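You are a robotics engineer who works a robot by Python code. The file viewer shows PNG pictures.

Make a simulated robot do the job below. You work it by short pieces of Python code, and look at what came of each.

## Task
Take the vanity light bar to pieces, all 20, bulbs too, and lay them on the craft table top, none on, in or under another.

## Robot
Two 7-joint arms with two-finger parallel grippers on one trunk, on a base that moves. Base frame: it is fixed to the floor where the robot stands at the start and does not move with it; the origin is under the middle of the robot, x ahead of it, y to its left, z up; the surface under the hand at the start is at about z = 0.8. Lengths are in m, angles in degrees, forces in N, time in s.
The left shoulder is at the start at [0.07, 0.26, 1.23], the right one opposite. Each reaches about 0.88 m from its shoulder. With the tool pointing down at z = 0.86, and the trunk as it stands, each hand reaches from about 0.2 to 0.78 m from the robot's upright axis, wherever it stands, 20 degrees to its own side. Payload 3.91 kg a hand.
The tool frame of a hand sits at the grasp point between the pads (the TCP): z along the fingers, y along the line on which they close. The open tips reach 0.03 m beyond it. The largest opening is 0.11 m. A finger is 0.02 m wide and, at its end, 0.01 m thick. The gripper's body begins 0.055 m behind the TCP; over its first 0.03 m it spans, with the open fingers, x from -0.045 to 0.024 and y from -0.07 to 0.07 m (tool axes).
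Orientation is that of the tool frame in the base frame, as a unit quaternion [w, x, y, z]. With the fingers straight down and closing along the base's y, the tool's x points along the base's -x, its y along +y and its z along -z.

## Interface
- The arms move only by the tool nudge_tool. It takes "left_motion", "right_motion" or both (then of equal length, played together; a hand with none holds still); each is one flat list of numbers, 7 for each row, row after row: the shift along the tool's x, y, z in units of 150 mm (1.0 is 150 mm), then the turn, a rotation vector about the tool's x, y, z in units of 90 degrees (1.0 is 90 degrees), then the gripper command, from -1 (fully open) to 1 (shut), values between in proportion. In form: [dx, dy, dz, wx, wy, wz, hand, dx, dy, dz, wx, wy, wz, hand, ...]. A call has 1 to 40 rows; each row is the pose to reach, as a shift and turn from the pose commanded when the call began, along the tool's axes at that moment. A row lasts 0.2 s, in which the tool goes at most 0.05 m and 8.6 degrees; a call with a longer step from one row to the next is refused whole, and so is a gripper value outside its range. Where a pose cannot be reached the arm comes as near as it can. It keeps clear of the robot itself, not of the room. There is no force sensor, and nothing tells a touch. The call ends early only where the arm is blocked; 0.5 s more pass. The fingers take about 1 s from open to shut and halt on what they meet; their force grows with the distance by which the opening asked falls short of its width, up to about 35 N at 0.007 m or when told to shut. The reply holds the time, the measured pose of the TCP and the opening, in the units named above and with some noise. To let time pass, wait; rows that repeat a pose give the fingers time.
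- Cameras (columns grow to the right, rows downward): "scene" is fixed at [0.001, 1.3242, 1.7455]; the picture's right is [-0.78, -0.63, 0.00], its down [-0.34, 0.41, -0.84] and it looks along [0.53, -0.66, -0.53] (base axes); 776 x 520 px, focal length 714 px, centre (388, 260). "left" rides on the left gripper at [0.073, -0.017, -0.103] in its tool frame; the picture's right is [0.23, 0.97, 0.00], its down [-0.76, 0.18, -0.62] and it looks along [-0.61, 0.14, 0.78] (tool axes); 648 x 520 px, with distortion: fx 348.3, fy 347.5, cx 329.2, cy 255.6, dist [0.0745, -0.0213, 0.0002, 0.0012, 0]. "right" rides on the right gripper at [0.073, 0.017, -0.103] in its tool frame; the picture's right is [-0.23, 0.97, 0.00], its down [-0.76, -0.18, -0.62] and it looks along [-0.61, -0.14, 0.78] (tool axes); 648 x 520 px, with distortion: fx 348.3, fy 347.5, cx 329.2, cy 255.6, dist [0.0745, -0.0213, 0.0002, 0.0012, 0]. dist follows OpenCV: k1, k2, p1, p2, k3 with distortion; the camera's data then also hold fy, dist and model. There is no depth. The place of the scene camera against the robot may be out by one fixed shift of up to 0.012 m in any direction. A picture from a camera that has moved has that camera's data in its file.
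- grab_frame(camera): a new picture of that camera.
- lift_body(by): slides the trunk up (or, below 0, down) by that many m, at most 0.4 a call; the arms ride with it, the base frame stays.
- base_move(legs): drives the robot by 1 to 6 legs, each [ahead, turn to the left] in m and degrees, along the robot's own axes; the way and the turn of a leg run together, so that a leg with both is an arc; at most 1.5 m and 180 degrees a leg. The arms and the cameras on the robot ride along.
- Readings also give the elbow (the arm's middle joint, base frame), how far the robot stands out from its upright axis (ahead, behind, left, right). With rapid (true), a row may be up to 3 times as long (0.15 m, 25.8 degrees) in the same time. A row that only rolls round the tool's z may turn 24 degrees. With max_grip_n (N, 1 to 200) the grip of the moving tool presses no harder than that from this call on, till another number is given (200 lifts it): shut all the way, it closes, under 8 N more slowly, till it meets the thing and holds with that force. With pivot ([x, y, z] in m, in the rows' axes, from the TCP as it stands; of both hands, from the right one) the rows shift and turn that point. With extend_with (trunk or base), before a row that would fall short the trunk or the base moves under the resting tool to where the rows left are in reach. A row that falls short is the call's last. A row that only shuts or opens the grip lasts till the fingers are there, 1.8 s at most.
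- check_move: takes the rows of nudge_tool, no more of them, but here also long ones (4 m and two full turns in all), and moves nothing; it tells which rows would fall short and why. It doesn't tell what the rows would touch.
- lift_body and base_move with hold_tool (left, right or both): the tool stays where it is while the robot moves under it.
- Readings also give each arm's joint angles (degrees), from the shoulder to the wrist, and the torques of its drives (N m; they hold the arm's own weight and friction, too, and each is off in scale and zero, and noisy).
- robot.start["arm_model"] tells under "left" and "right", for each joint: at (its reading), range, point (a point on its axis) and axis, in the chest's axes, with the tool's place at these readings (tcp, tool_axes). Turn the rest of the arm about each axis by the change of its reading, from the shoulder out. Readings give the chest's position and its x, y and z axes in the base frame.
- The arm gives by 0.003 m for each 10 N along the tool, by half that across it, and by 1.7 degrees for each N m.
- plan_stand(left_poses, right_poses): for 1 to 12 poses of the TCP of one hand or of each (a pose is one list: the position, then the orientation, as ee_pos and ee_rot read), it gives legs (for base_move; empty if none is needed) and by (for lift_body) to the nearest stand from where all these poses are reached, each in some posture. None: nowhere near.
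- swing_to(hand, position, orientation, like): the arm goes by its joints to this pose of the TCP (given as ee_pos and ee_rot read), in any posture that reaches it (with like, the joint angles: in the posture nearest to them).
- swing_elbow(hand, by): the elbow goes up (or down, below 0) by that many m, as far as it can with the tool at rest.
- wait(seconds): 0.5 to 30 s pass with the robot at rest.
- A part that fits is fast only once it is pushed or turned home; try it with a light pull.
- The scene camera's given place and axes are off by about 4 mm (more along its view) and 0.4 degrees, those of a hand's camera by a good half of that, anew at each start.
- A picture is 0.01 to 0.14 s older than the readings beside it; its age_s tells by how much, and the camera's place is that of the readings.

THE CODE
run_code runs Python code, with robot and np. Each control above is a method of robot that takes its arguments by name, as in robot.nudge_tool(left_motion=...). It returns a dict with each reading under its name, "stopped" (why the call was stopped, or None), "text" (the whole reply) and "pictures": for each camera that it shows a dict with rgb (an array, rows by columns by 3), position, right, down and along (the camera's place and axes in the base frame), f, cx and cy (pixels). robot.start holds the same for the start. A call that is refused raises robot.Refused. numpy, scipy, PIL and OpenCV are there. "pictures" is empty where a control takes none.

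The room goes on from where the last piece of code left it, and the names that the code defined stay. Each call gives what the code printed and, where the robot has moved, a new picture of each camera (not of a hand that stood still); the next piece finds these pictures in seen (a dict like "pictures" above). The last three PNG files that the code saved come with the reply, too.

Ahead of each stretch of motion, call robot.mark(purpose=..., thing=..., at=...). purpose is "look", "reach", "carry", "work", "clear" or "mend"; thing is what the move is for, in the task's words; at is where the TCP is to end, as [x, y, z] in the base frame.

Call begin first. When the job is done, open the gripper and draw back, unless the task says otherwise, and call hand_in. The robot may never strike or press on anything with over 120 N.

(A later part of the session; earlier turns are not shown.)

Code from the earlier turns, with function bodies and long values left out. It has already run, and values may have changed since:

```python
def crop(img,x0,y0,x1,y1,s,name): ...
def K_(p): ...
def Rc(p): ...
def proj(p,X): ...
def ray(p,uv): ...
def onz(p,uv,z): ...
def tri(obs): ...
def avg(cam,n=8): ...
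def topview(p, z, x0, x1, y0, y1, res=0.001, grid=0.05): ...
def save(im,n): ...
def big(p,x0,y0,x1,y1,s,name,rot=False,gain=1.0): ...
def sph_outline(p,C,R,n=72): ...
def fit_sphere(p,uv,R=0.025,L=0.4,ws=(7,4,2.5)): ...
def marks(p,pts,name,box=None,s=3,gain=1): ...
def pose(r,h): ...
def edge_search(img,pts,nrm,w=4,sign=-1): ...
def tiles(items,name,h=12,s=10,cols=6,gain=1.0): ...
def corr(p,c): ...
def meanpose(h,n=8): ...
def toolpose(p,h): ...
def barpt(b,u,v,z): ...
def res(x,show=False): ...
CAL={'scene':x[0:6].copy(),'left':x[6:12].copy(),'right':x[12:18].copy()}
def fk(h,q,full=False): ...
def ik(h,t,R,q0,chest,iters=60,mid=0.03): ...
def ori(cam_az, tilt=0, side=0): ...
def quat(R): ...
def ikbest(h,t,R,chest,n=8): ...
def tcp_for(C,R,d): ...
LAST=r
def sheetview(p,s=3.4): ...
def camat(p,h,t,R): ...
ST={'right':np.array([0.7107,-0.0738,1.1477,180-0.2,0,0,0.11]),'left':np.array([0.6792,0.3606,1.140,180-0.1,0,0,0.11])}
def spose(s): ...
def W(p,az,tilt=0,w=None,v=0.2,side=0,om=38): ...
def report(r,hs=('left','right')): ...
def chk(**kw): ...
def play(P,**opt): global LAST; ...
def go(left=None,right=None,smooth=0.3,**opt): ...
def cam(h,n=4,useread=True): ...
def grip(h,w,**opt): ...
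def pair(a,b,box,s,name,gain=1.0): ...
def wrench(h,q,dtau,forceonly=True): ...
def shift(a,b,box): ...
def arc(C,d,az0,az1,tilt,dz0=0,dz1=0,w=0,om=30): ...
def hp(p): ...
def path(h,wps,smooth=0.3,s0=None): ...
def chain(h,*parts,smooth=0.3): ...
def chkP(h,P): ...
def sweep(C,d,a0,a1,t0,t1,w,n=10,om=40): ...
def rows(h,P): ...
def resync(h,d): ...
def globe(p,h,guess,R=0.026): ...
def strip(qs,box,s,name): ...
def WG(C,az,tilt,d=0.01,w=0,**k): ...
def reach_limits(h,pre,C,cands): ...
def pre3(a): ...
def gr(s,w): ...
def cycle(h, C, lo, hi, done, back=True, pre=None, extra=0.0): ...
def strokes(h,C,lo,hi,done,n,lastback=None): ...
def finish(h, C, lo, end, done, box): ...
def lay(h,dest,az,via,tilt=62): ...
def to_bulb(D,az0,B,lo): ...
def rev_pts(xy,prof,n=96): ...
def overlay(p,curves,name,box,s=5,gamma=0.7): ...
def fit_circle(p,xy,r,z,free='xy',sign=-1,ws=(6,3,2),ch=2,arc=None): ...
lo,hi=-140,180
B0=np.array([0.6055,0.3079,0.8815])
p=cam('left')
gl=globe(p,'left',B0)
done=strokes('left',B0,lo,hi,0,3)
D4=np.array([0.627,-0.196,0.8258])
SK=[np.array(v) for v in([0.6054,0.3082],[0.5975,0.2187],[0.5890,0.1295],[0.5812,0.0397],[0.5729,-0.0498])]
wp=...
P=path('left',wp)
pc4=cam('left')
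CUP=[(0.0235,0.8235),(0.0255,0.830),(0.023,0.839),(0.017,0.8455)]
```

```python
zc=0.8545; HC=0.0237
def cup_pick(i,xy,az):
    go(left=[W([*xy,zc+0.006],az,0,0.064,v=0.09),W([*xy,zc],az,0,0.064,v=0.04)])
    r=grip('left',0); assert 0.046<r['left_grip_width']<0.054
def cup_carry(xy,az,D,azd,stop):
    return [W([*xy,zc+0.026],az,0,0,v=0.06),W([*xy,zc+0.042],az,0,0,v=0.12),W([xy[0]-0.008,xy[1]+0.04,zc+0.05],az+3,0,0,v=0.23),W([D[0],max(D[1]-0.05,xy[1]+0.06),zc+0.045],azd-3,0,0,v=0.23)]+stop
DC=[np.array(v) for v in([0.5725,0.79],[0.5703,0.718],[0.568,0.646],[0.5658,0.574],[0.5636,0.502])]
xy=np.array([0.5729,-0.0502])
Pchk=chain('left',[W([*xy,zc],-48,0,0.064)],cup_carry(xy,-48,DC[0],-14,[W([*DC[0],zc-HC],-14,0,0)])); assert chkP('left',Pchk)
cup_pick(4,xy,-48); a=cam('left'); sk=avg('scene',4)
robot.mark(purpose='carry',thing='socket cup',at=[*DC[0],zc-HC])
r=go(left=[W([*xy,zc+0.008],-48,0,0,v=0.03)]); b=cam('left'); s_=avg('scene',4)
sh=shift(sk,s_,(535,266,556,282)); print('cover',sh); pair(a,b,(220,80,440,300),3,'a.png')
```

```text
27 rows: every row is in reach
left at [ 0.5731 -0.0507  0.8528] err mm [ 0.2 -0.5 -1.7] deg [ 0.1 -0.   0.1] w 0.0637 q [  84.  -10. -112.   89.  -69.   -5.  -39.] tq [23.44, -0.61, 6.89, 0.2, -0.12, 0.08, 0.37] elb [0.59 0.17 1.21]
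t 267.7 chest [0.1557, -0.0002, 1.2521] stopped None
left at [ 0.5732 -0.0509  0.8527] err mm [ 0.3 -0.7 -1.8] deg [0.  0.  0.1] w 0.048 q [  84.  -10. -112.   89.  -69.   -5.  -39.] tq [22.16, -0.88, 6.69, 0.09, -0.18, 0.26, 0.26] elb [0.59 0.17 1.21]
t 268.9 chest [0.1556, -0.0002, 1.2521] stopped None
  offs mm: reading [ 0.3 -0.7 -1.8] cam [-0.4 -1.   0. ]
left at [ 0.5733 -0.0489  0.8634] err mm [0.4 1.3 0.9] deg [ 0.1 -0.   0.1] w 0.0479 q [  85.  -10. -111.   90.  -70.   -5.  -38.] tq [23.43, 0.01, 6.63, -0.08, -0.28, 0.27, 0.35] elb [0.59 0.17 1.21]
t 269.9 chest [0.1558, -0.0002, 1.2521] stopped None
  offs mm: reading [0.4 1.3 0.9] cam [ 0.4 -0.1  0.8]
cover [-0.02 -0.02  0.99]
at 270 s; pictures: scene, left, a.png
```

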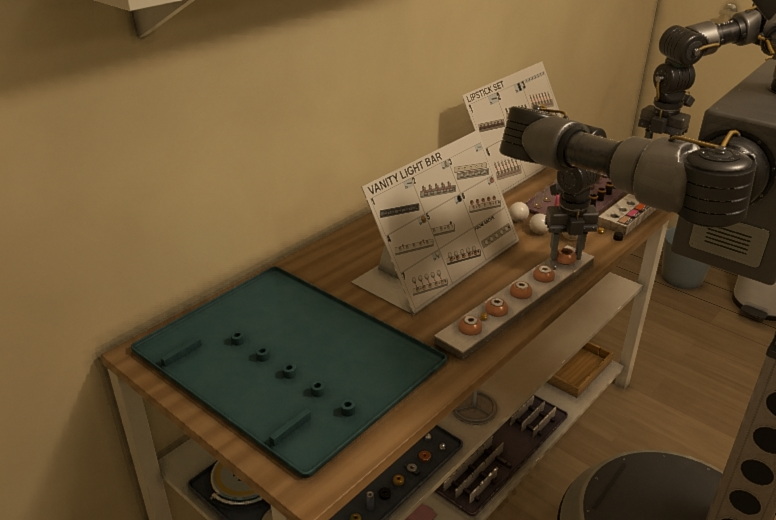

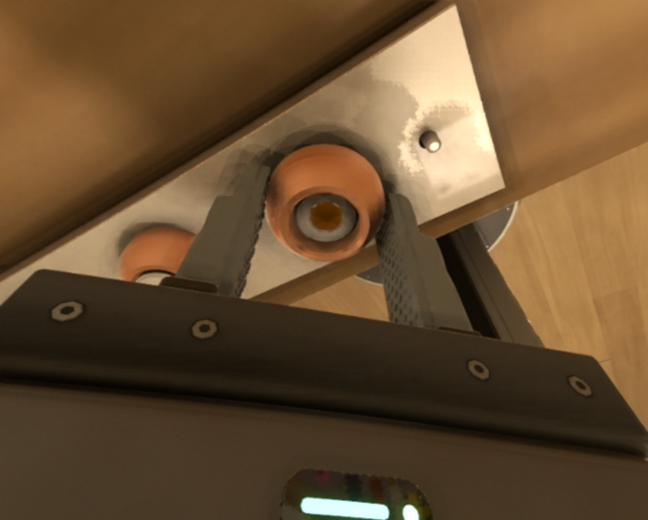

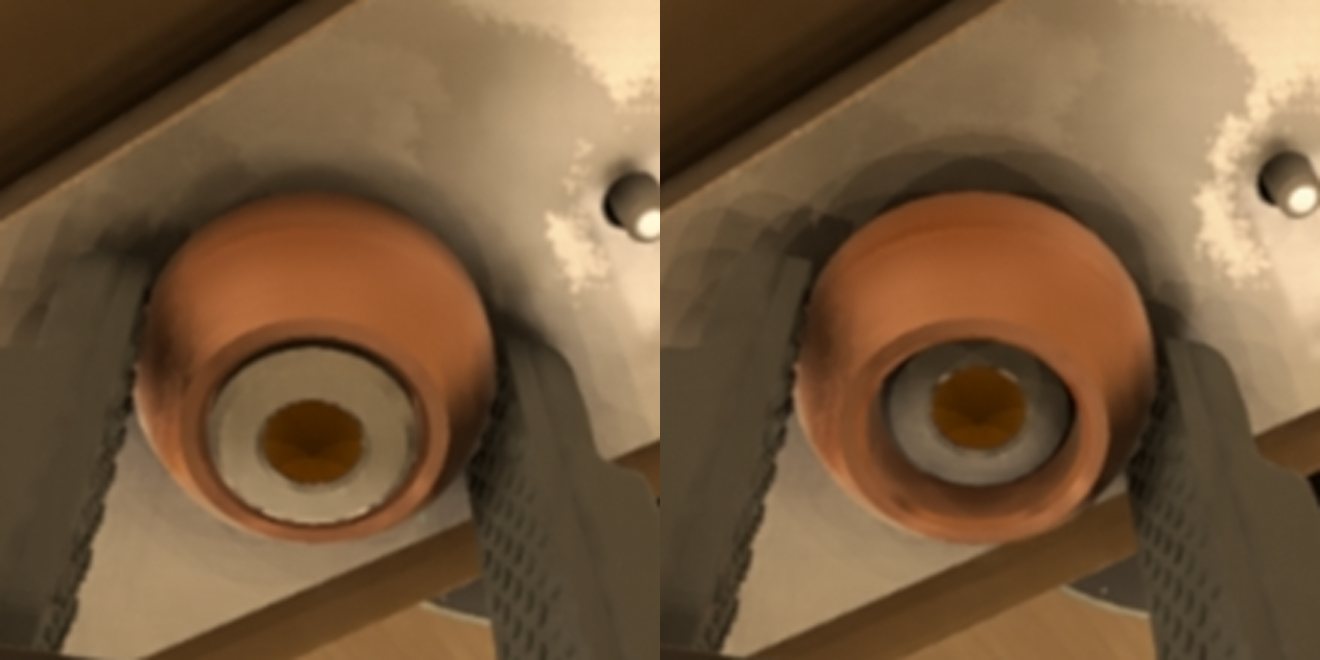

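```python
P=path('left',cup_carry(xy,-48,DC[0],-14,[W([*DC[0],zc-HC+0.018],-14,0,0,v=0.12)])); assert chkP('left',P)
r=play({'left':P}); pC=cam('left')
save(topview(pC,0.80,0.50,0.68,0.62,0.90,0.00025,0.01),'a.png')
```

```text
24 rows: every row is in reach
left at [0.5723 0.7915 0.849 ] err mm [-0.2  1.5  0.2] deg [ 0.1 -0.1  0.1] w 0.0479 q [  72.   55. -139.   17.  -46.   52. -114.] tq [17.77, 7.41, -0.29, -5.54, -0.33, 0.12, 0.25] elb [0.44 0.56 1.16]
t 275.1 chest [0.1549, 0.0003, 1.2545] stopped None
  offs mm: reading [-0.2  1.5  0.2] cam [-2.1  1.1 -0.8]
at 275 s; pictures: scene, left, a.png
```

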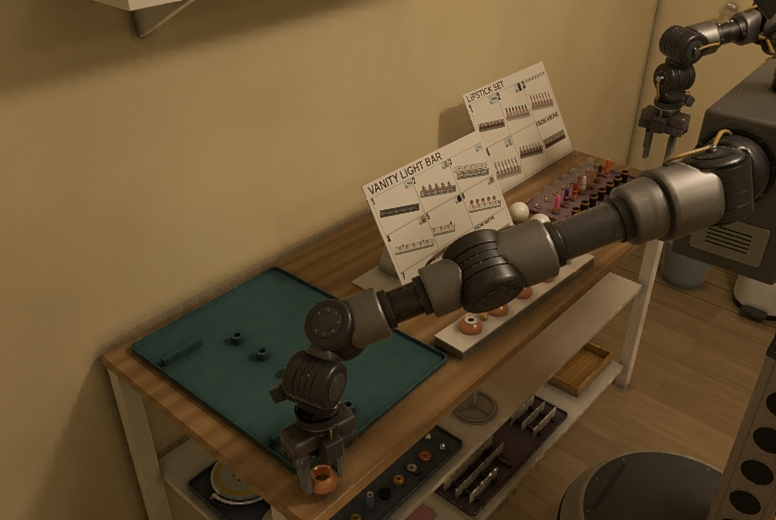

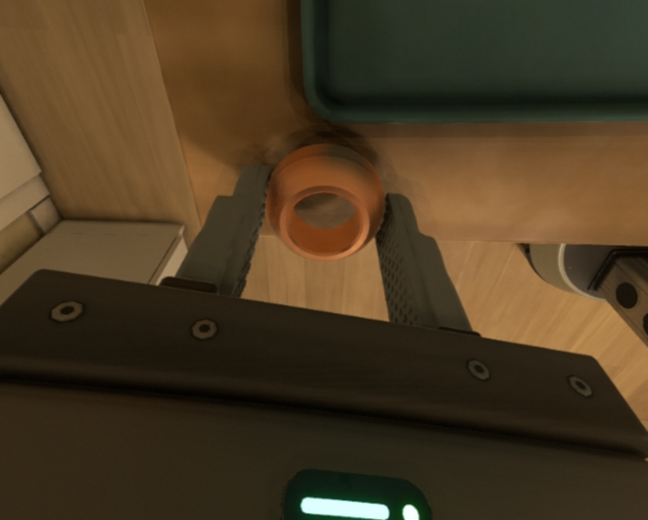

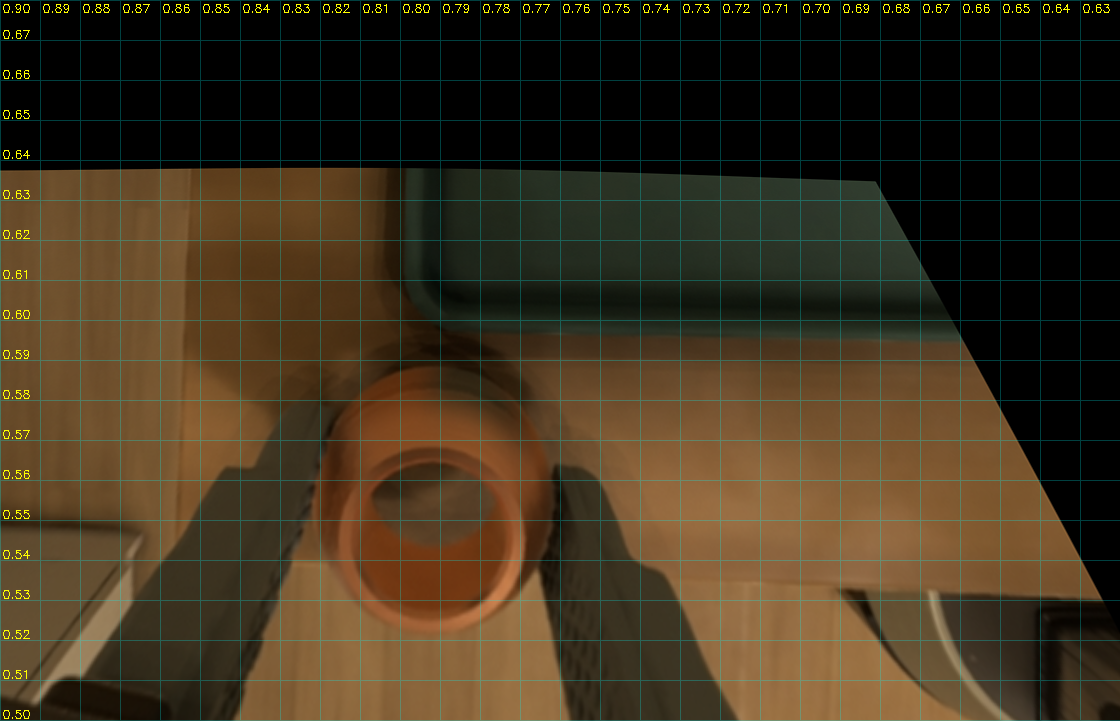

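```python
DC=[np.array([0.5692-0.028*(0.79-y),y]) for y in(0.788,0.717,0.646,0.575,0.504)]
def set_down(h,D,z,az,w,thing):
    P=path(h,[W([*D,z+0.006],az,0,0,v=0.08),W([*D,z],az,0,0,v=0.02)]); assert chkP(h,P); play({h:P})
    return let_go(h,w,thing)
def let_go(h,w,thing):
    a=cam(h); tq=np.array(LAST[h+'_joint torques'])
    robot.mark(purpose='clear',thing=thing,at=list(ST[h][:3])); r=grip(h,w); b=cam(h)
    print('F change',wrench(h,r[h+'_joint angles'],np.array(r[h+'_joint torques'])-tq)[0],'part shift',shift(a,b,(295,160,360,240)))
    return a,b
a,b=set_down('left',DC[0],zc-HC,-14,0.062,'socket cup'); pair(a,b,(220,80,440,300),3,'a.png')
def cup_back(D,azd,xy,az):
    return [W([*D,zc-HC+0.026],azd,0,0.062,v=0.09),W([D[0],D[1]-0.03,0.895],azd-2,0,0.064),W([xy[0],min(xy[1]+0.04,D[1]-0.04),0.90],az+2,0,0.066,v=0.23),W([*xy,0.885],az,0,0.066,v=0.14)]
P=path('left',cup_back(DC[0],-14,SK[3],-45)); assert chkP('left',P)
robot.mark(purpose='reach',thing='socket cup',at=[*SK[3],zc])
r=play({'left':P}); p=cam('left'); f=fit_circle(p,SK[3],0.0133,0.8465,'xyz'); print(f)
```

```text
4 rows: every row is in reach
left at [0.568  0.7895 0.8298] err mm [-1.1  1.5 -1. ] deg [ 0.1 -0.1  0.2] w 0.0479 q [  69.   54. -138.   17.  -42.   52. -111.] tq [17.26, 6.39, 0.0, -4.97, -0.24, 0.41, 0.52] elb [0.44 0.56 1.15]
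t 276.1 chest [0.1553, -0.0002, 1.2545] stopped None
  offs mm: reading [-1.1  1.5 -1. ] cam [-0.1  0.4 -0.5]
left at [0.5682 0.789  0.8297] err mm [-0.9  1.  -1.1] deg [ 0.1 -0.   0.2] w 0.0616 q [  69.   54. -138.   17.  -42.   52. -111.] tq [17.98, 7.2, -1.03, -5.97, -0.33, 0.28, 0.24] elb [0.44 0.56 1.15]
t 276.9 chest [0.1558, 0.0003, 1.254] stopped None
  offs mm: reading [-0.9  1.  -1.1] cam [-0.3  0.1 -0.6]
F change [-0.6373  0.692   2.8985] part shift [-0.66  0.01  1.  ]
21 rows: every row is in reach
left at [0.5819 0.0391 0.8837] err mm [ 0.7 -0.6 -1.3] deg [0.2 0.2 0.1] w 0.0657 q [ 80.   6. -98. 102. -83. -12. -38.] tq [22.82, -0.46, 6.86, 0.81, -0.27, 0.1, 0.29] elb [0.6  0.27 1.18]
t 281.5 chest [0.156, 0.0002, 1.254] stopped None
  offs mm: reading [ 0.7 -0.6 -1.3] cam [-1.6 -1.6 -0.8]
(array([0.5818, 0.0405, 0.8478, 0.0133]), np.int64(90), 0.03)
at 282 s; pictures: scene, left, a.png
```

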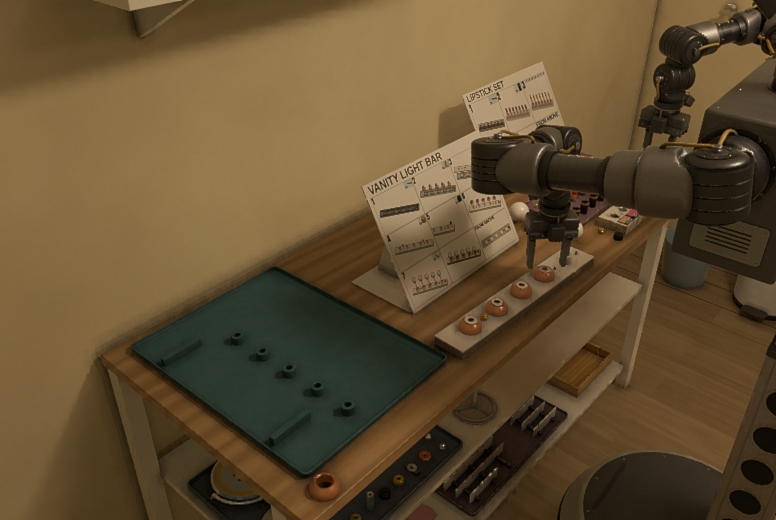

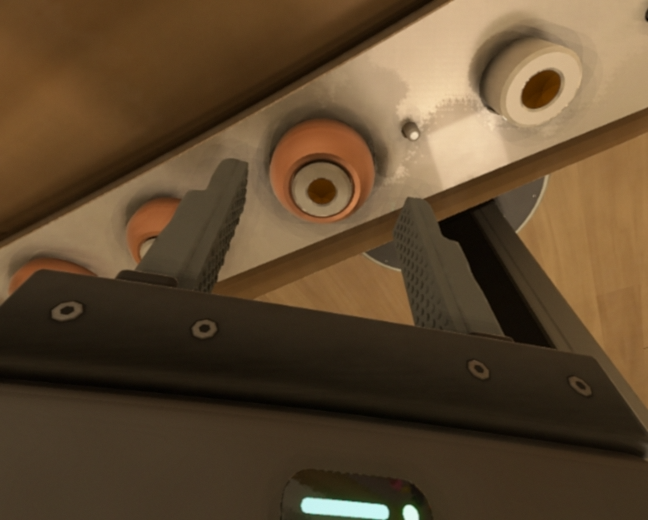

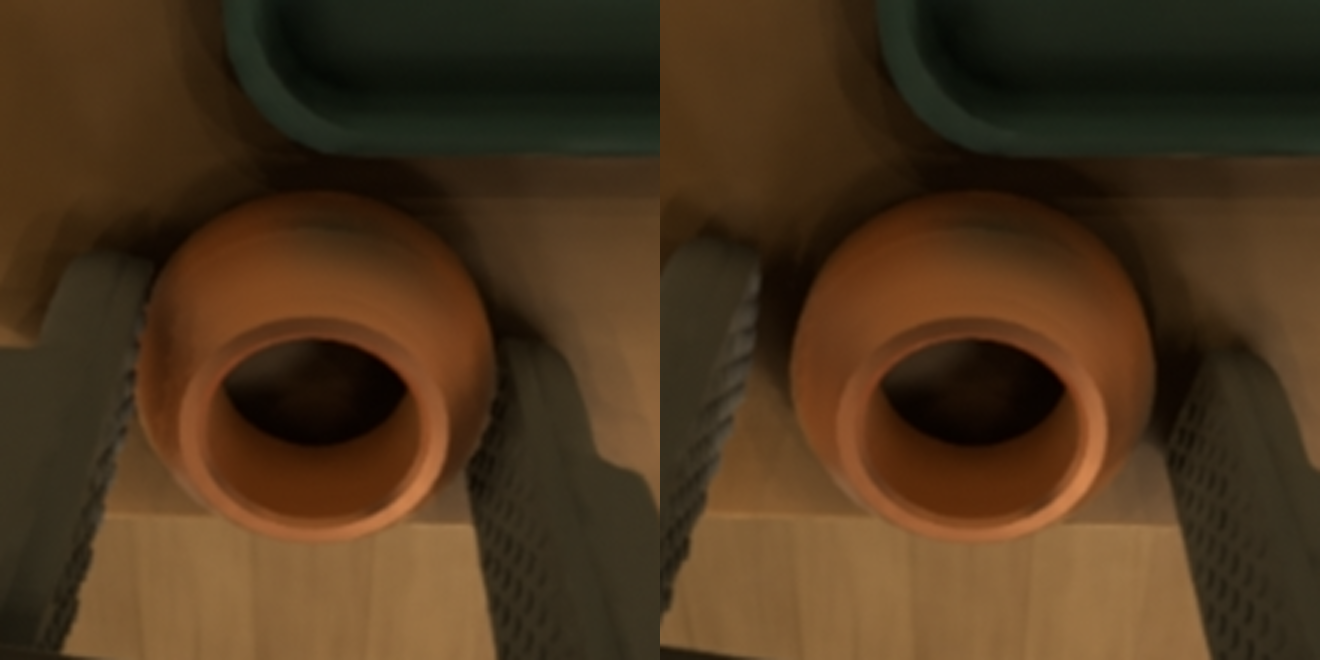

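```python
def cup_job(i,xy,az,D,azd,nxt,naz):
    cup_pick(i,xy,az)
    robot.mark(purpose='carry',thing='socket cup',at=[*D,zc-HC])
    P=path('left',cup_carry(xy,az,D,azd,[W([*D,zc+0.012],azd,0,0,v=0.15),W([*D,zc-HC+0.006],azd,0,0,v=0.09),W([*D,zc-HC],azd,0,0,v=0.02)])); assert chkP('left',P)
    play({'left':P}); a,b=let_go('left',0.060,'socket cup')
    if nxt is not None:
        wp=cup_back(D,azd,nxt,naz); wp[0]['s'][6]=0.060; wp[1]['s'][6]=0.061
        P=path('left',wp); assert chkP('left',P)
        robot.mark(purpose='reach',thing='socket cup',at=[*nxt,zc]); play({'left':P})
        p=cam('left'); f=fit_circle(p,nxt,0.0133,0.8465,'xyz'); print(f)
        return b,f[0][:2]
    return b,None
b,xy=cup_job(3,f[0][:2]+[0.0003,0.0003],-45,DC[1],-14,SK[2],-45); save(b['rgb'],'a.png')
```

```text
left at [0.584  0.0406 0.8551] err mm [ 1.9 -0.2  0.6] deg [-0.2 -0.2  0.1] w 0.0639 q [  82.    5. -108.  101.  -73.  -11.  -40.] tq [24.16, -0.19, 7.11, 0.73, -0.39, 0.15, 0.35] elb [0.6  0.26 1.19]
t 282.8 chest [0.1561, 0.0004, 1.2535] stopped None
left at [0.5832 0.0401 0.8549] err mm [ 1.1 -0.7  0.4] deg [-0.3 -0.1  0.1] w 0.0481 q [  82.    5. -108.  101.  -73.  -11.  -40.] tq [23.31, 1.25, 5.8, 0.46, -0.99, 0.0, 0.27] elb [0.6  0.27 1.19]
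t 284.0 chest [0.1559, 0.0001, 1.2535] stopped None
24 rows: every row is in reach
left at [0.5666 0.7187 0.8314] err mm [-0.6  1.7  0.6] deg [ 0.   0.  -0.1] w 0.0479 q [  82.   68. -123.   55.  -54.   19. -110.] tq [16.1, 3.88, 3.31, -2.63, -0.27, 0.29, 0.3] elb [0.39 0.6  1.21]
t 289.1 chest [0.1569, -0.0007, 1.2515] stopped None
  offs mm: reading [-0.6  1.7  0.6] cam [-1.4  1.1  0.3]
left at [0.5667 0.7186 0.8313] err mm [-0.5  1.6  0.5] deg [ 0.   0.  -0.1] w 0.0598 q [  82.   68. -123.   55.  -54.   20. -110.] tq [16.77, 3.45, 3.54, -2.56, -0.18, 0.18, 0.32] elb [0.39 0.6  1.21]
t 289.9 chest [0.1567, -0.0008, 1.2515] stopped None
  offs mm: reading [-0.5  1.6  0.5] cam [-1.3  1.   0.2]
F change [0.528  0.2757 0.3322] part shift [-0.34  0.05  1.  ]
17 rows: every row is in reach
left at [0.5892 0.13   0.8843] err mm [ 0.2  0.5 -0.7] deg [ 0.1 -0.1  0.3] w 0.0649 q [  84.   19. -105.  112.  -77.  -11.  -43.] tq [22.91, 1.03, 6.98, 0.67, -0.19, 0.11, 0.29] elb [0.59 0.35 1.21]
t 293.8 chest [0.1567, -0.0012, 1.2515] stopped None
  offs mm: reading [ 0.2  0.5 -0.7] cam [-2.  -1.9 -1.8]
(array([0.5896, 0.1288, 0.8468, 0.0133]), np.int64(82), 0.04)
at 294 s; pictures: scene, left, a.png
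```

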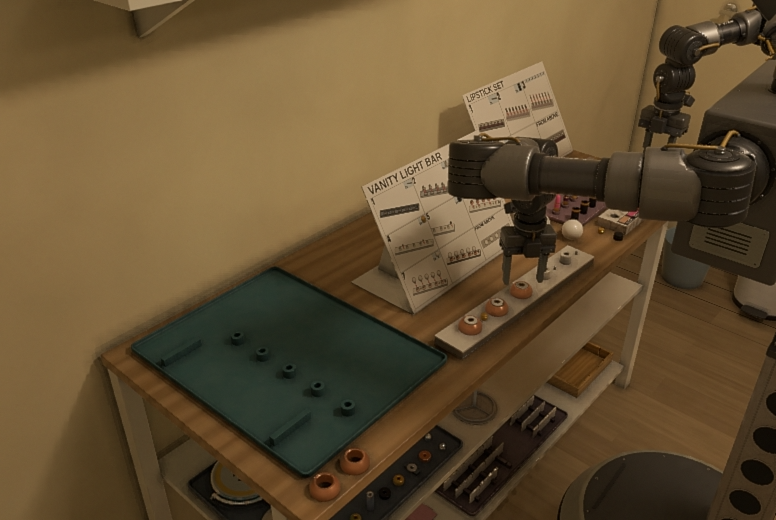

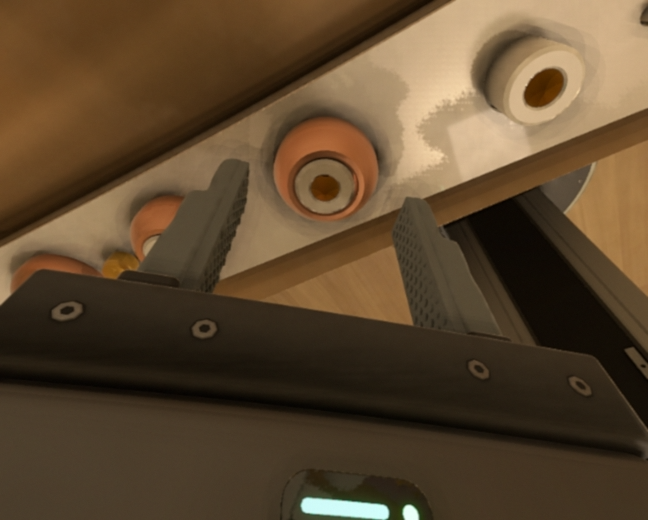

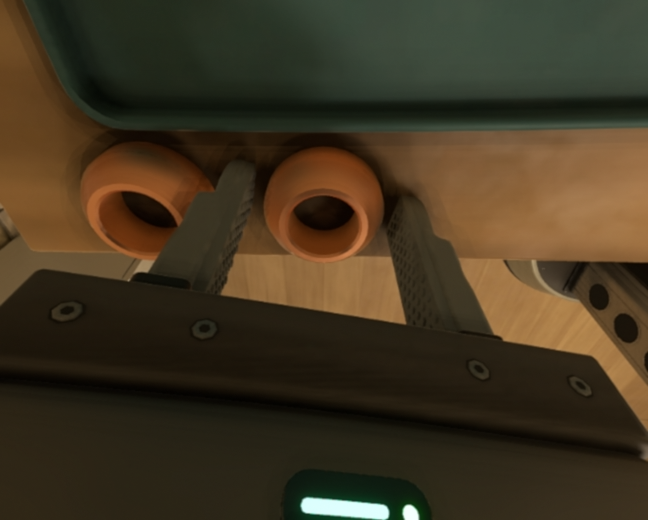

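```python
b,xy=cup_job(2,(xy+SK[2])/2,-45,DC[2],-14,SK[1],-48); save(b['rgb'],'a.png')
assert np.linalg.norm(xy-SK[1])<0.003
b,xy=cup_job(1,(xy+SK[1])/2,-48,DC[3],-14,SK[0],-48); save(b['rgb'],'b.png')
```

```text
left at [0.5903 0.1297 0.8551] err mm [1.  0.6 0.6] deg [ 0.2 -0.2  0.3] w 0.0649 q [  85.   17. -113.  109.  -68.  -12.  -44.] tq [23.72, -0.2, 6.51, 1.04, -0.33, 0.08, 0.37] elb [0.6  0.35 1.21]
t 295.0 chest [0.1551, -0.0009, 1.2528] stopped None
left at [0.5889 0.1303 0.8538] err mm [-0.4  1.2 -0.7] deg [-0.1  0.1  0.2] w 0.0487 q [  85.   17. -113.  109.  -68.  -12.  -45.] tq [22.95, -0.1, 6.08, -0.24, -0.27, 0.39, 0.27] elb [0.59 0.34 1.21]
t 296.8 chest [0.1552, -0.0006, 1.2528] stopped None
20 rows: every row is in reach
left at [0.5648 0.6475 0.831 ] err mm [-0.4  1.5  0.2] deg [-0.2  0.   0.2] w 0.0487 q [  82.   72. -116.   74.  -57.    6.  -99.] tq [15.58, 2.97, 5.44, -1.71, -0.08, 0.26, 0.27] elb [0.37 0.61 1.22]
t 301.1 chest [0.1551, 0.0005, 1.2541] stopped None
  offs mm: reading [-0.4  1.5  0.2] cam [-1.3  0.1 -0.1]
left at [0.5649 0.6474 0.8311] err mm [-0.3  1.4  0.3] deg [-0.1  0.   0.2] w 0.0602 q [  85.   71. -121.   75.  -55.    7.  -98.] tq [15.59, 3.51, 4.68, -2.15, -0.39, 0.26, 0.3] elb [0.37 0.61 1.23]
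t 302.2 chest [0.1551, 0.0007, 1.2558] stopped None
  offs mm: reading [-0.3  1.4  0.3] cam [-1.3  0.1  0. ]
F change [-1.1962  0.4243  0.5099] part shift [-0.53 -0.11  1.  ]
14 rows: every row is in reach
left at [0.5984 0.2203 0.8842] err mm [ 0.9  1.6 -0.8] deg [ 0.1 -0.   0.1] w 0.0653 q [  85.   33. -107.  114.  -74.  -11.  -58.] tq [24.3, 1.45, 5.84, 0.55, -0.39, 0.02, 0.27] elb [0.56 0.44 1.22]
t 305.4 chest [0.1549, 0.0011, 1.2558] stopped None
  offs mm: reading [ 0.9  1.6 -0.8] cam [-1.9  0.2  0.2]
(array([0.5975, 0.2182, 0.8469, 0.0133]), np.int64(79), 0.04)
left at [0.5974 0.2191 0.8551] err mm [-0.1  0.7  0.6] deg [-0.2 -0.3 -0. ] w 0.0644 q [  85.   31. -113.  111.  -67.  -13.  -60.] tq [22.61, 1.49, 6.55, 0.55, -0.27, 0.18, 0.32] elb [0.56 0.43 1.21]
t 306.8 chest [0.1552, 0.0005, 1.2554] stopped None
left at [0.5975 0.2193 0.8551] err mm [0.  0.9 0.6] deg [ 0.   0.  -0.1] w 0.0479 q [  85.   31. -113.  111.  -67.  -13.  -60.] tq [23.15, 0.31, 6.12, 0.31, -0.17, 0.12, 0.36] elb [0.56 0.43 1.22]
t 308.2 chest [0.155, 0.0008, 1.2554] stopped None
17 rows: every row is in reach
left at [0.5631 0.5773 0.8308] err mm [-0.1  2.3  0. ] deg [-0.3  0.  -0. ] w 0.0479 q [  81.   72. -113.   88.  -59.   -2.  -88.] tq [16.42, 4.19, 6.2, -0.85, -0.3, 0.17, 0.33] elb [0.37 0.61 1.22]
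t 312.0 chest [0.1551, 0.001, 1.2554] stopped None
  offs mm: reading [-0.1  2.3  0. ] cam [-1.1  2.4 -0.6]
left at [0.563  0.5773 0.8308] err mm [-0.2  2.3  0. ] deg [-0.3  0.  -0. ] w 0.0597 q [  81.   72. -113.   88.  -59.   -2.  -88.] tq [16.11, 3.37, 5.51, -0.46, -0.24, 0.18, 0.41] elb [0.37 0.61 1.22]
t 312.7 chest [0.155, 0.0009, 1.2554] stopped None
  offs mm: reading [-0.2  2.3  0. ] cam [-1.1  2.4 -0.7]
F change [ 0.257  -0.4621 -2.7635] part shift [-0.17 -0.44  1.  ]
11 rows: every row is in reach
left at [0.6069 0.307  0.8835] err mm [ 1.5 -1.2 -1.5] deg [ 0.2 -0.1 -0.1] w 0.066 q [  86.   45. -108.  112.  -72.  -10.  -72.] tq [20.94, 1.76, 7.34, 0.56, -0.2, 0.34, 0.38] elb [0.51 0.5  1.23]
t 315.4 chest [0.1552, -0.001, 1.2569] stopped None
  offs mm: reading [ 1.5 -1.2 -1.5] cam [ 0.9 -0.5 -0.8]
(array([0.6054, 0.3074, 0.8473, 0.0133]), np.int64(87), 0.05)
at 315 s; pictures: scene, left, a.png, b.png
```

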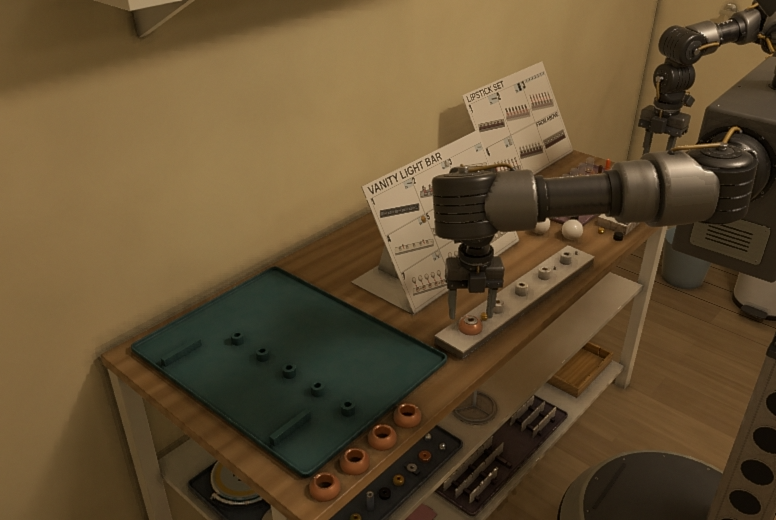

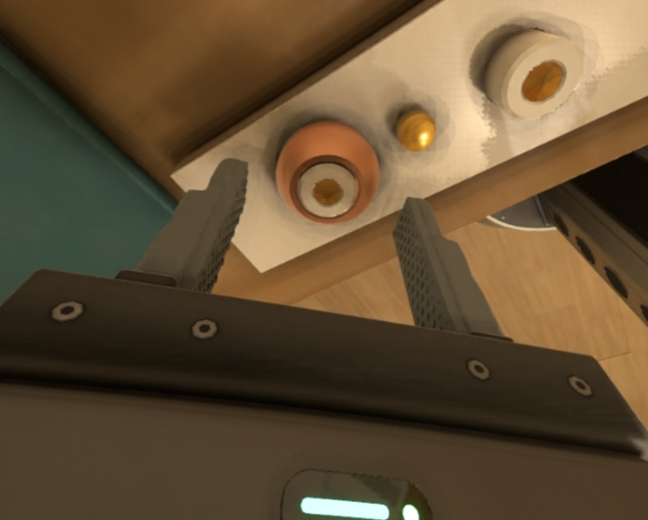

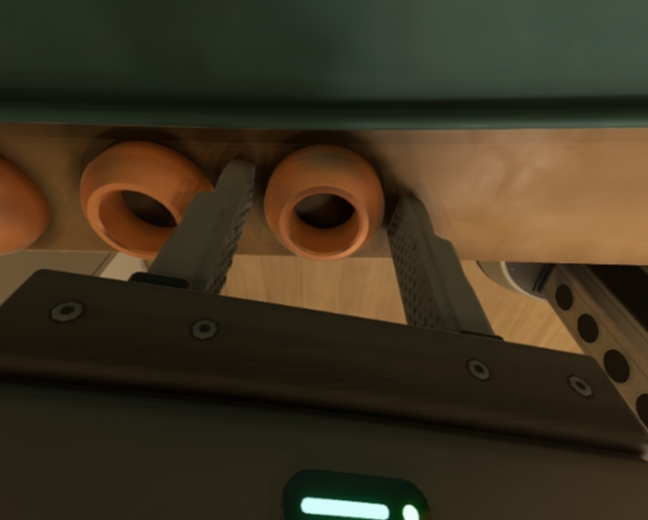

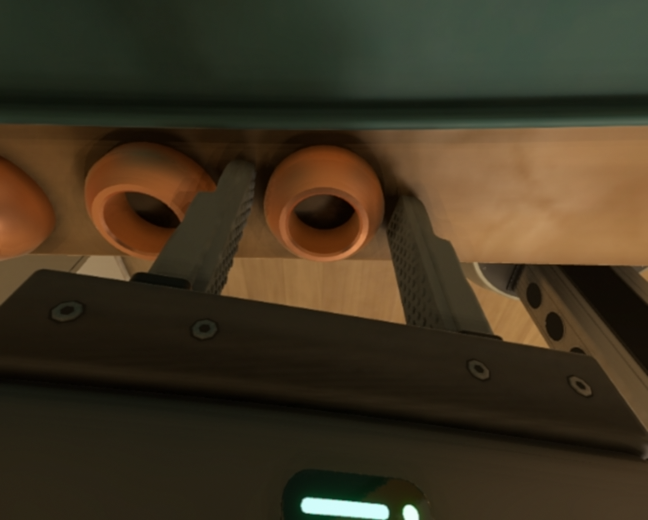

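```python
b,_=cup_job(0,(xy+SK[0])/2,-48,DC[4],-14,None,None); save(b['rgb'],'a.png')
NUT0=np.array([0.6014,0.2631])
wp=[W([*DC[4],zc-HC+0.026],-14,0,0.06,v=0.09),W([DC[4][0]+0.005,DC[4][1]-0.03,0.893],-15,0,0.055),W([NUT0[0],NUT0[1]+0.04,0.897],-22,0,0.034,v=0.23),W([*NUT0,0.882],-25,0,0.03,v=0.14)]
P=path('left',wp); assert chkP('left',P)
robot.mark(purpose='reach',thing='cap nut',at=[*NUT0,0.856])
r=play({'left':P}); pn0=cam('left')
print(fit_circle(pn0,SK[0],0.0133,0.8465,'xyz'),fit_circle(pn0,SK[1],0.0133,0.8465,'xyz'))
NUTP=[(0.0078,0.824),(0.0078,0.833),(0.005,0.839),(0,0.841)]
overlay(pn0,[rev_pts(NUT0,NUTP,24)],'b.png',(270,120,400,250),8);
```

```text
left at [0.6077 0.3087 0.8539] err mm [ 2.3  0.9 -0.6] deg [ 0.1 -0.   0.1] w 0.0646 q [  82.   44. -108.  108.  -69.  -13.  -75.] tq [20.19, 2.17, 5.72, 0.93, -0.25, 0.1, 0.22] elb [0.51 0.5  1.21]
t 316.4 chest [0.1554, -0.0006, 1.2568] stopped None
left at [0.6071 0.309  0.8538] err mm [ 1.7  1.2 -0.7] deg [ 0.1 -0.  -0.2] w 0.048 q [  82.   44. -108.  108.  -69.  -13.  -75.] tq [21.86, 1.36, 7.5, 1.0, -0.24, 0.08, 0.33] elb [0.51 0.5  1.21]
t 317.8 chest [0.1552, -0.0006, 1.2568] stopped None
15 rows: every row is in reach
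left at [0.5611 0.5054 0.8296] err mm [-0.1  1.4 -1.2] deg [-0.  -0.1  0.1] w 0.0479 q [  82.   68. -114.  100.  -59.   -8.  -74.] tq [17.4, 1.88, 5.77, -0.63, -0.44, 0.26, 0.35] elb [0.39 0.6  1.22]
t 321.3 chest [0.155, -0.0004, 1.2556] stopped None
  offs mm: reading [-0.1  1.4 -1.2] cam [-0.8  0.3 -1. ]
left at [0.5614 0.5054 0.8296] err mm [ 0.2  1.4 -1.2] deg [-0.  -0.1  0.1] w 0.0596 q [  82.   68. -114.  100.  -59.   -8.  -74.] tq [16.57, 3.05, 6.21, 0.47, -0.42, 0.1, 0.33] elb [0.39 0.6  1.22]
t 322.1 chest [0.155, -0.0003, 1.2556] stopped None
  offs mm: reading [ 0.2  1.4 -1.2] cam [-0.4  0.3 -1. ]
F change [-0.1949  0.1072  0.9155] part shift [-0.07  0.28  1.  ]
10 rows: every row is in reach
left at [0.6001 0.2652 0.8819] err mm [-1.3  2.1 -0.1] deg [ 0.1 -0.1  0. ] w 0.0308 q [  87.   39. -109.  114.  -72.  -11.  -41.] tq [21.38, 1.04, 6.16, 0.15, -0.18, 0.03, 0.28] elb [0.53 0.47 1.23]
t 324.6 chest [0.1558, -0.0012, 1.2525] stopped None
  offs mm: reading [-1.3  2.1 -0.1] cam [-2.2  0.  -0.5]
(array([0.6054, 0.3084, 0.845 , 0.0133]), np.int64(60), 0.09) (array([0.5988, 0.2189, 0.8501, 0.0133]), np.int64(48), 0.21)
at 325 s; pictures: scene, left, a.png, b.png
```

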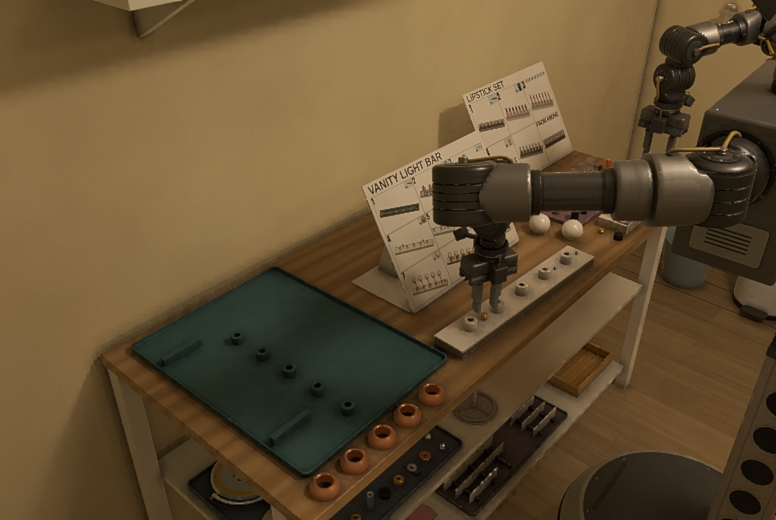

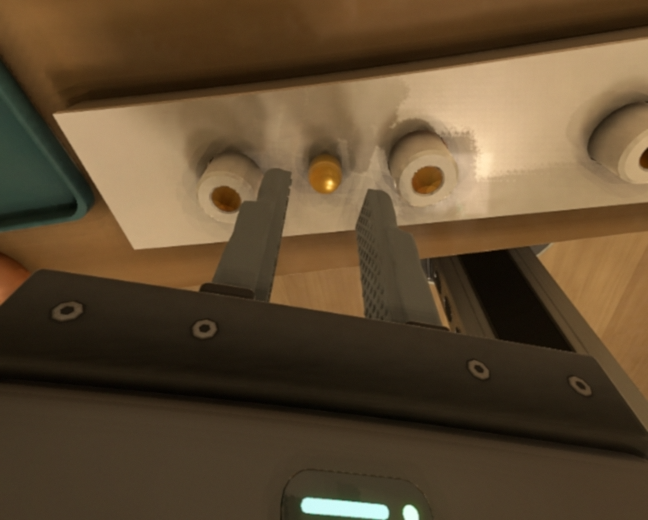

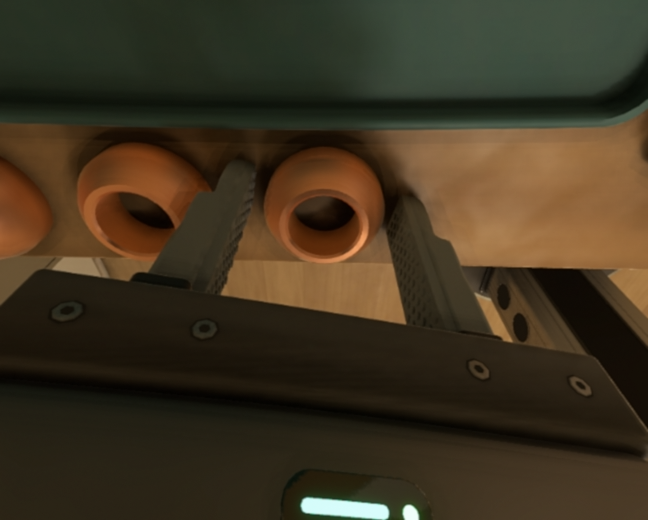

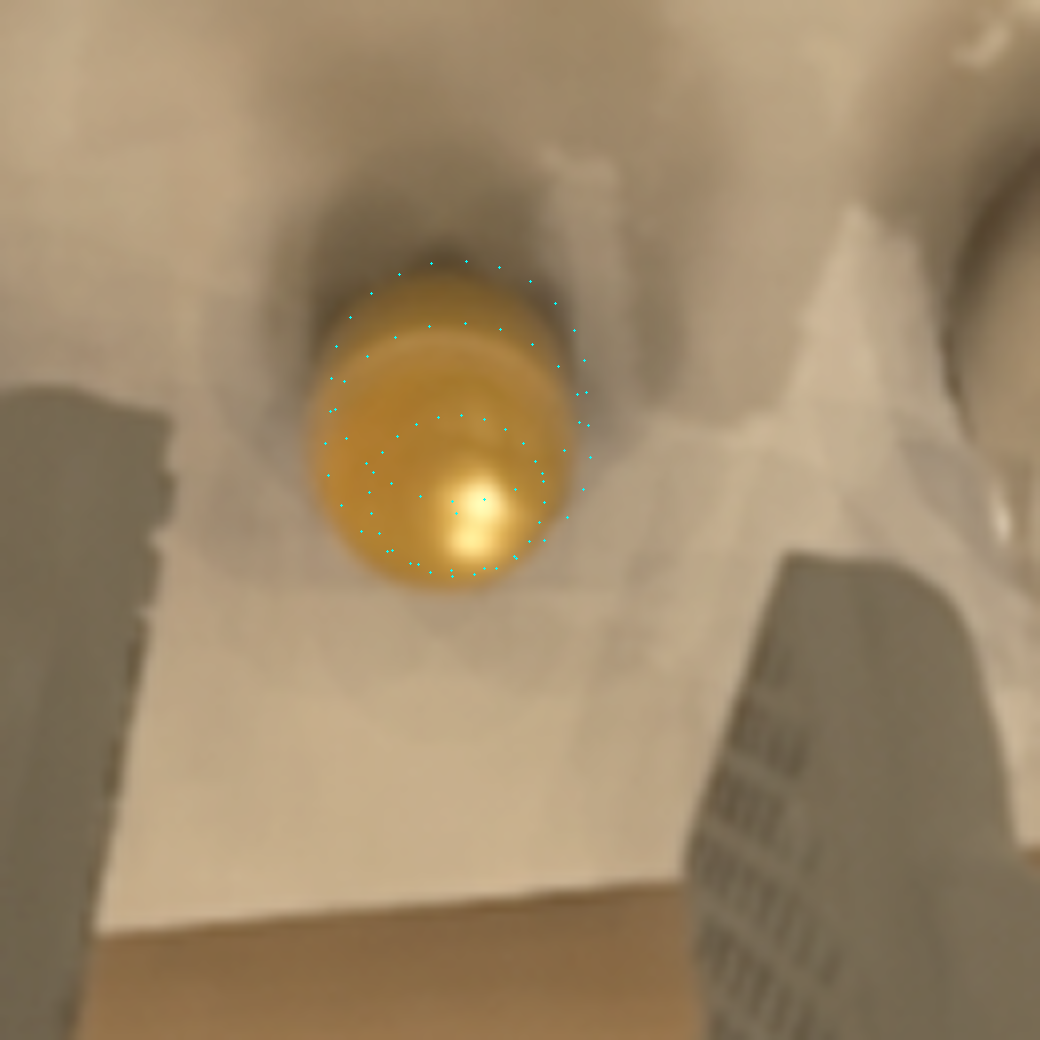

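```python
NUT0=np.array([0.6015,0.2636]); zn=0.8558
r=go(left=[W([*NUT0,zn],-25,0,0.027,v=0.06)],max_grip_n=20)
r=grip('left',0)
a=cam('left'); tq=np.array(LAST['left_joint torques']); sk=avg('scene',6)
robot.mark(purpose='work',thing='cap nut',at=[*NUT0,zn+0.02])
r=go(left=[W([*NUT0,zn+0.003],-25,0,0,v=0.015)])
b=cam('left'); s_=avg('scene',6)
print(wrench('left',r['left_joint angles'],np.array(r['left_joint torques'])-tq)[0],'corner',shift(sk,s_,(430,328,468,362)),'socket',shift(a,b,(400,140,490,230)))
pair(a,b,(200,80,500,320),2.5,'a.png')
```

```text
left at [0.6012 0.2639 0.8573] err mm [-0.3  0.3  1.5] deg [0.  0.  0.2] w 0.0268 q [  84.   38. -110.  111.  -70.  -13.  -44.] tq [22.18, 0.74, 6.05, 1.08, -0.2, 0.19, 0.34] elb [0.54 0.47 1.21]
t 326.1 chest [0.156, -0.0017, 1.2525] stopped None
left at [0.6014 0.2634 0.857 ] err mm [-0.1 -0.2  1.2] deg [-0.1  0.   0. ] w 0.0143 q [  84.   38. -110.  111.  -70.  -13.  -44.] tq [21.79, 2.84, 5.63, 0.8, -0.67, 0.13, 0.33] elb [0.54 0.47 1.2 ]
t 327.4 chest [0.156, -0.0011, 1.2511] stopped None
  offs mm: reading [-0.1 -0.2  1.2] cam [ 0.3 -1.  -0.1]
left at [0.6018 0.2641 0.8585] err mm [ 0.3  0.5 -0.3] deg [0.  0.1 0. ] w 0.0141 q [  84.   38. -109.  112.  -70.  -12.  -43.] tq [22.41, 1.87, 6.89, 0.79, -0.35, 0.33, 0.36] elb [0.54 0.47 1.21]
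t 328.3 chest [0.1558, -0.001, 1.2511] stopped None
  offs mm: reading [ 0.3  0.5 -0.3] cam [-0.9 -0.5 -0.5]
[-0.2539 -1.5422  2.5701] corner [0.01 0.01 1.  ] socket [-2.17 -3.26  0.99]
at 328 s; pictures: scene, left, a.png
```

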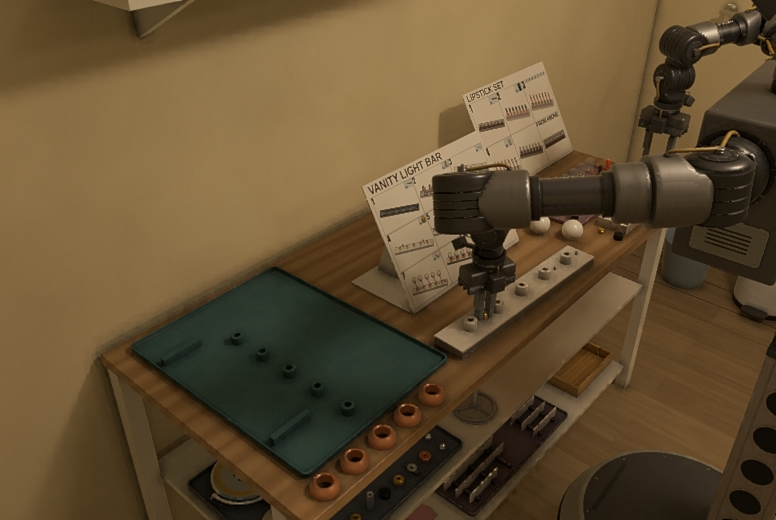

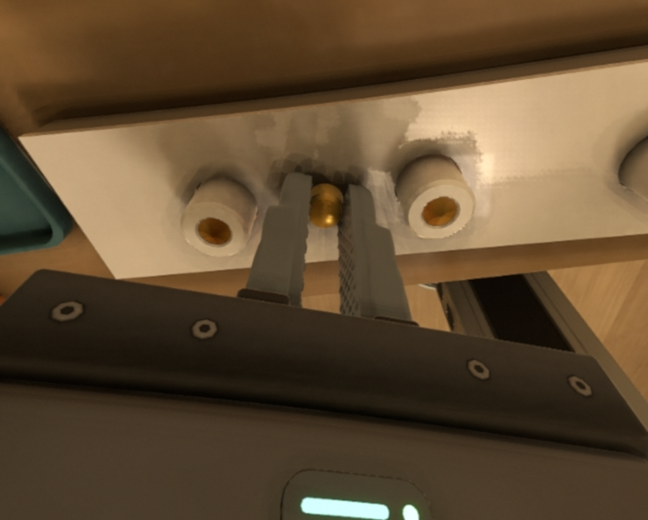

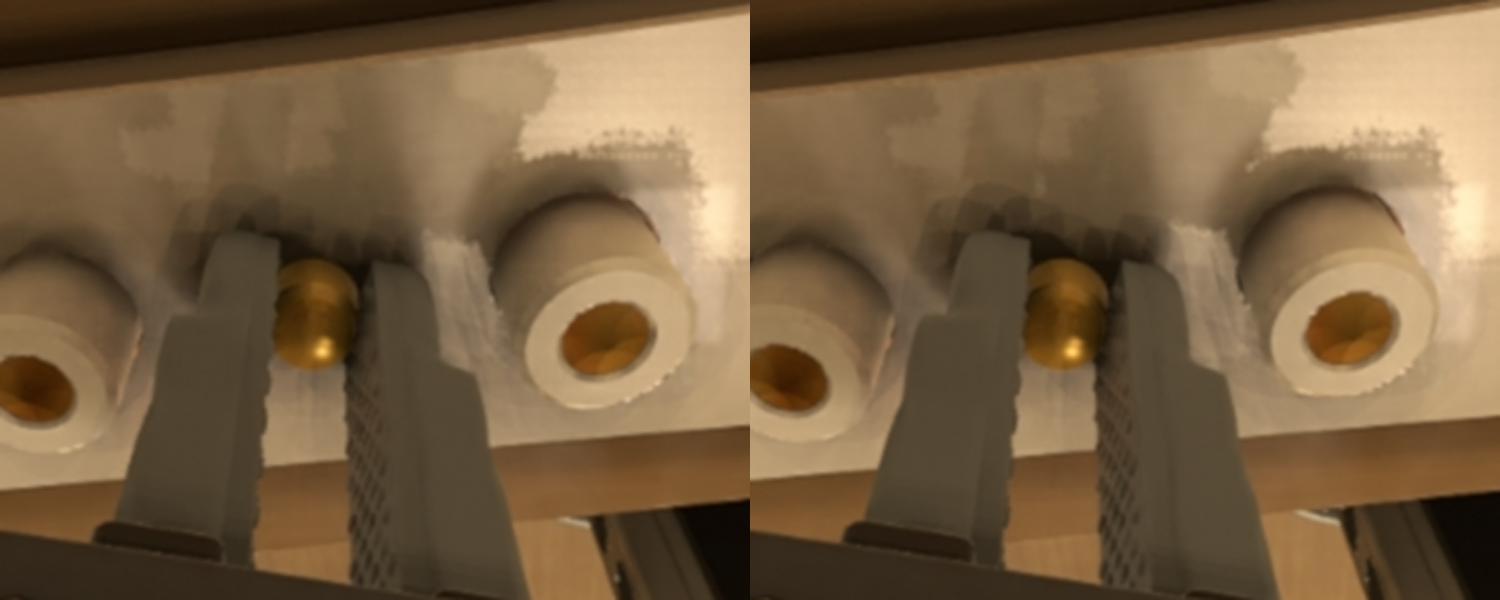

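```python
DN0=np.array([0.5385,0.245])
wp=[W([*NUT0,zn+0.018],-25,0,0,v=0.06),W([NUT0[0]-0.015,NUT0[1]-0.003,zn+0.026],-22,0,0,v=0.12),W([DN0[0]+0.004,DN0[1],zn+0.016],-10,0,0,v=0.14),W([*DN0,zn+0.004],-7,0,0,v=0.1),W([*DN0,zn-HC+0.006],-7,0,0,v=0.09),W([*DN0,zn-HC],-7,0,0,v=0.02)]
P=path('left',wp); assert chkP('left',P)
robot.mark(purpose='carry',thing='cap nut',at=list(P[-1][:3]))
r=play({'left':P}); a,b=let_go('left',0.028,'cap nut'); pF=b
pair(a,b,(200,80,500,320),2.5,'a.png')
```

```text
9 rows: every row is in reach
left at [0.5398 0.2455 0.8324] err mm [1.3 0.5 0.3] deg [ 0.   0.  -0.1] w 0.0141 q [  80.   36. -114.  121.  -68.  -22.  -15.] tq [20.28, 0.87, 4.65, 1.66, -0.14, 0.03, 0.34] elb [0.54 0.46 1.19]
t 330.4 chest [0.1565, 0.0002, 1.2541] stopped None
  offs mm: reading [1.3 0.5 0.3] cam [ 1.9 -0.8  0.4]
left at [0.5399 0.2454 0.8323] err mm [1.4 0.4 0.2] deg [ 0.1 -0.  -0.1] w 0.0281 q [  80.   36. -114.  121.  -68.  -22.  -15.] tq [20.35, 1.43, 5.64, 1.3, -0.26, 0.22, 0.21] elb [0.54 0.46 1.19]
t 330.9 chest [0.1567, 0.0002, 1.254] stopped None
  offs mm: reading [1.4 0.4 0.2] cam [ 2.  -0.8  0.2]
F change [-0.4093  0.3793  2.3596] part shift [0.46 0.64 0.85]
at 331 s; pictures: scene, left, a.png
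```

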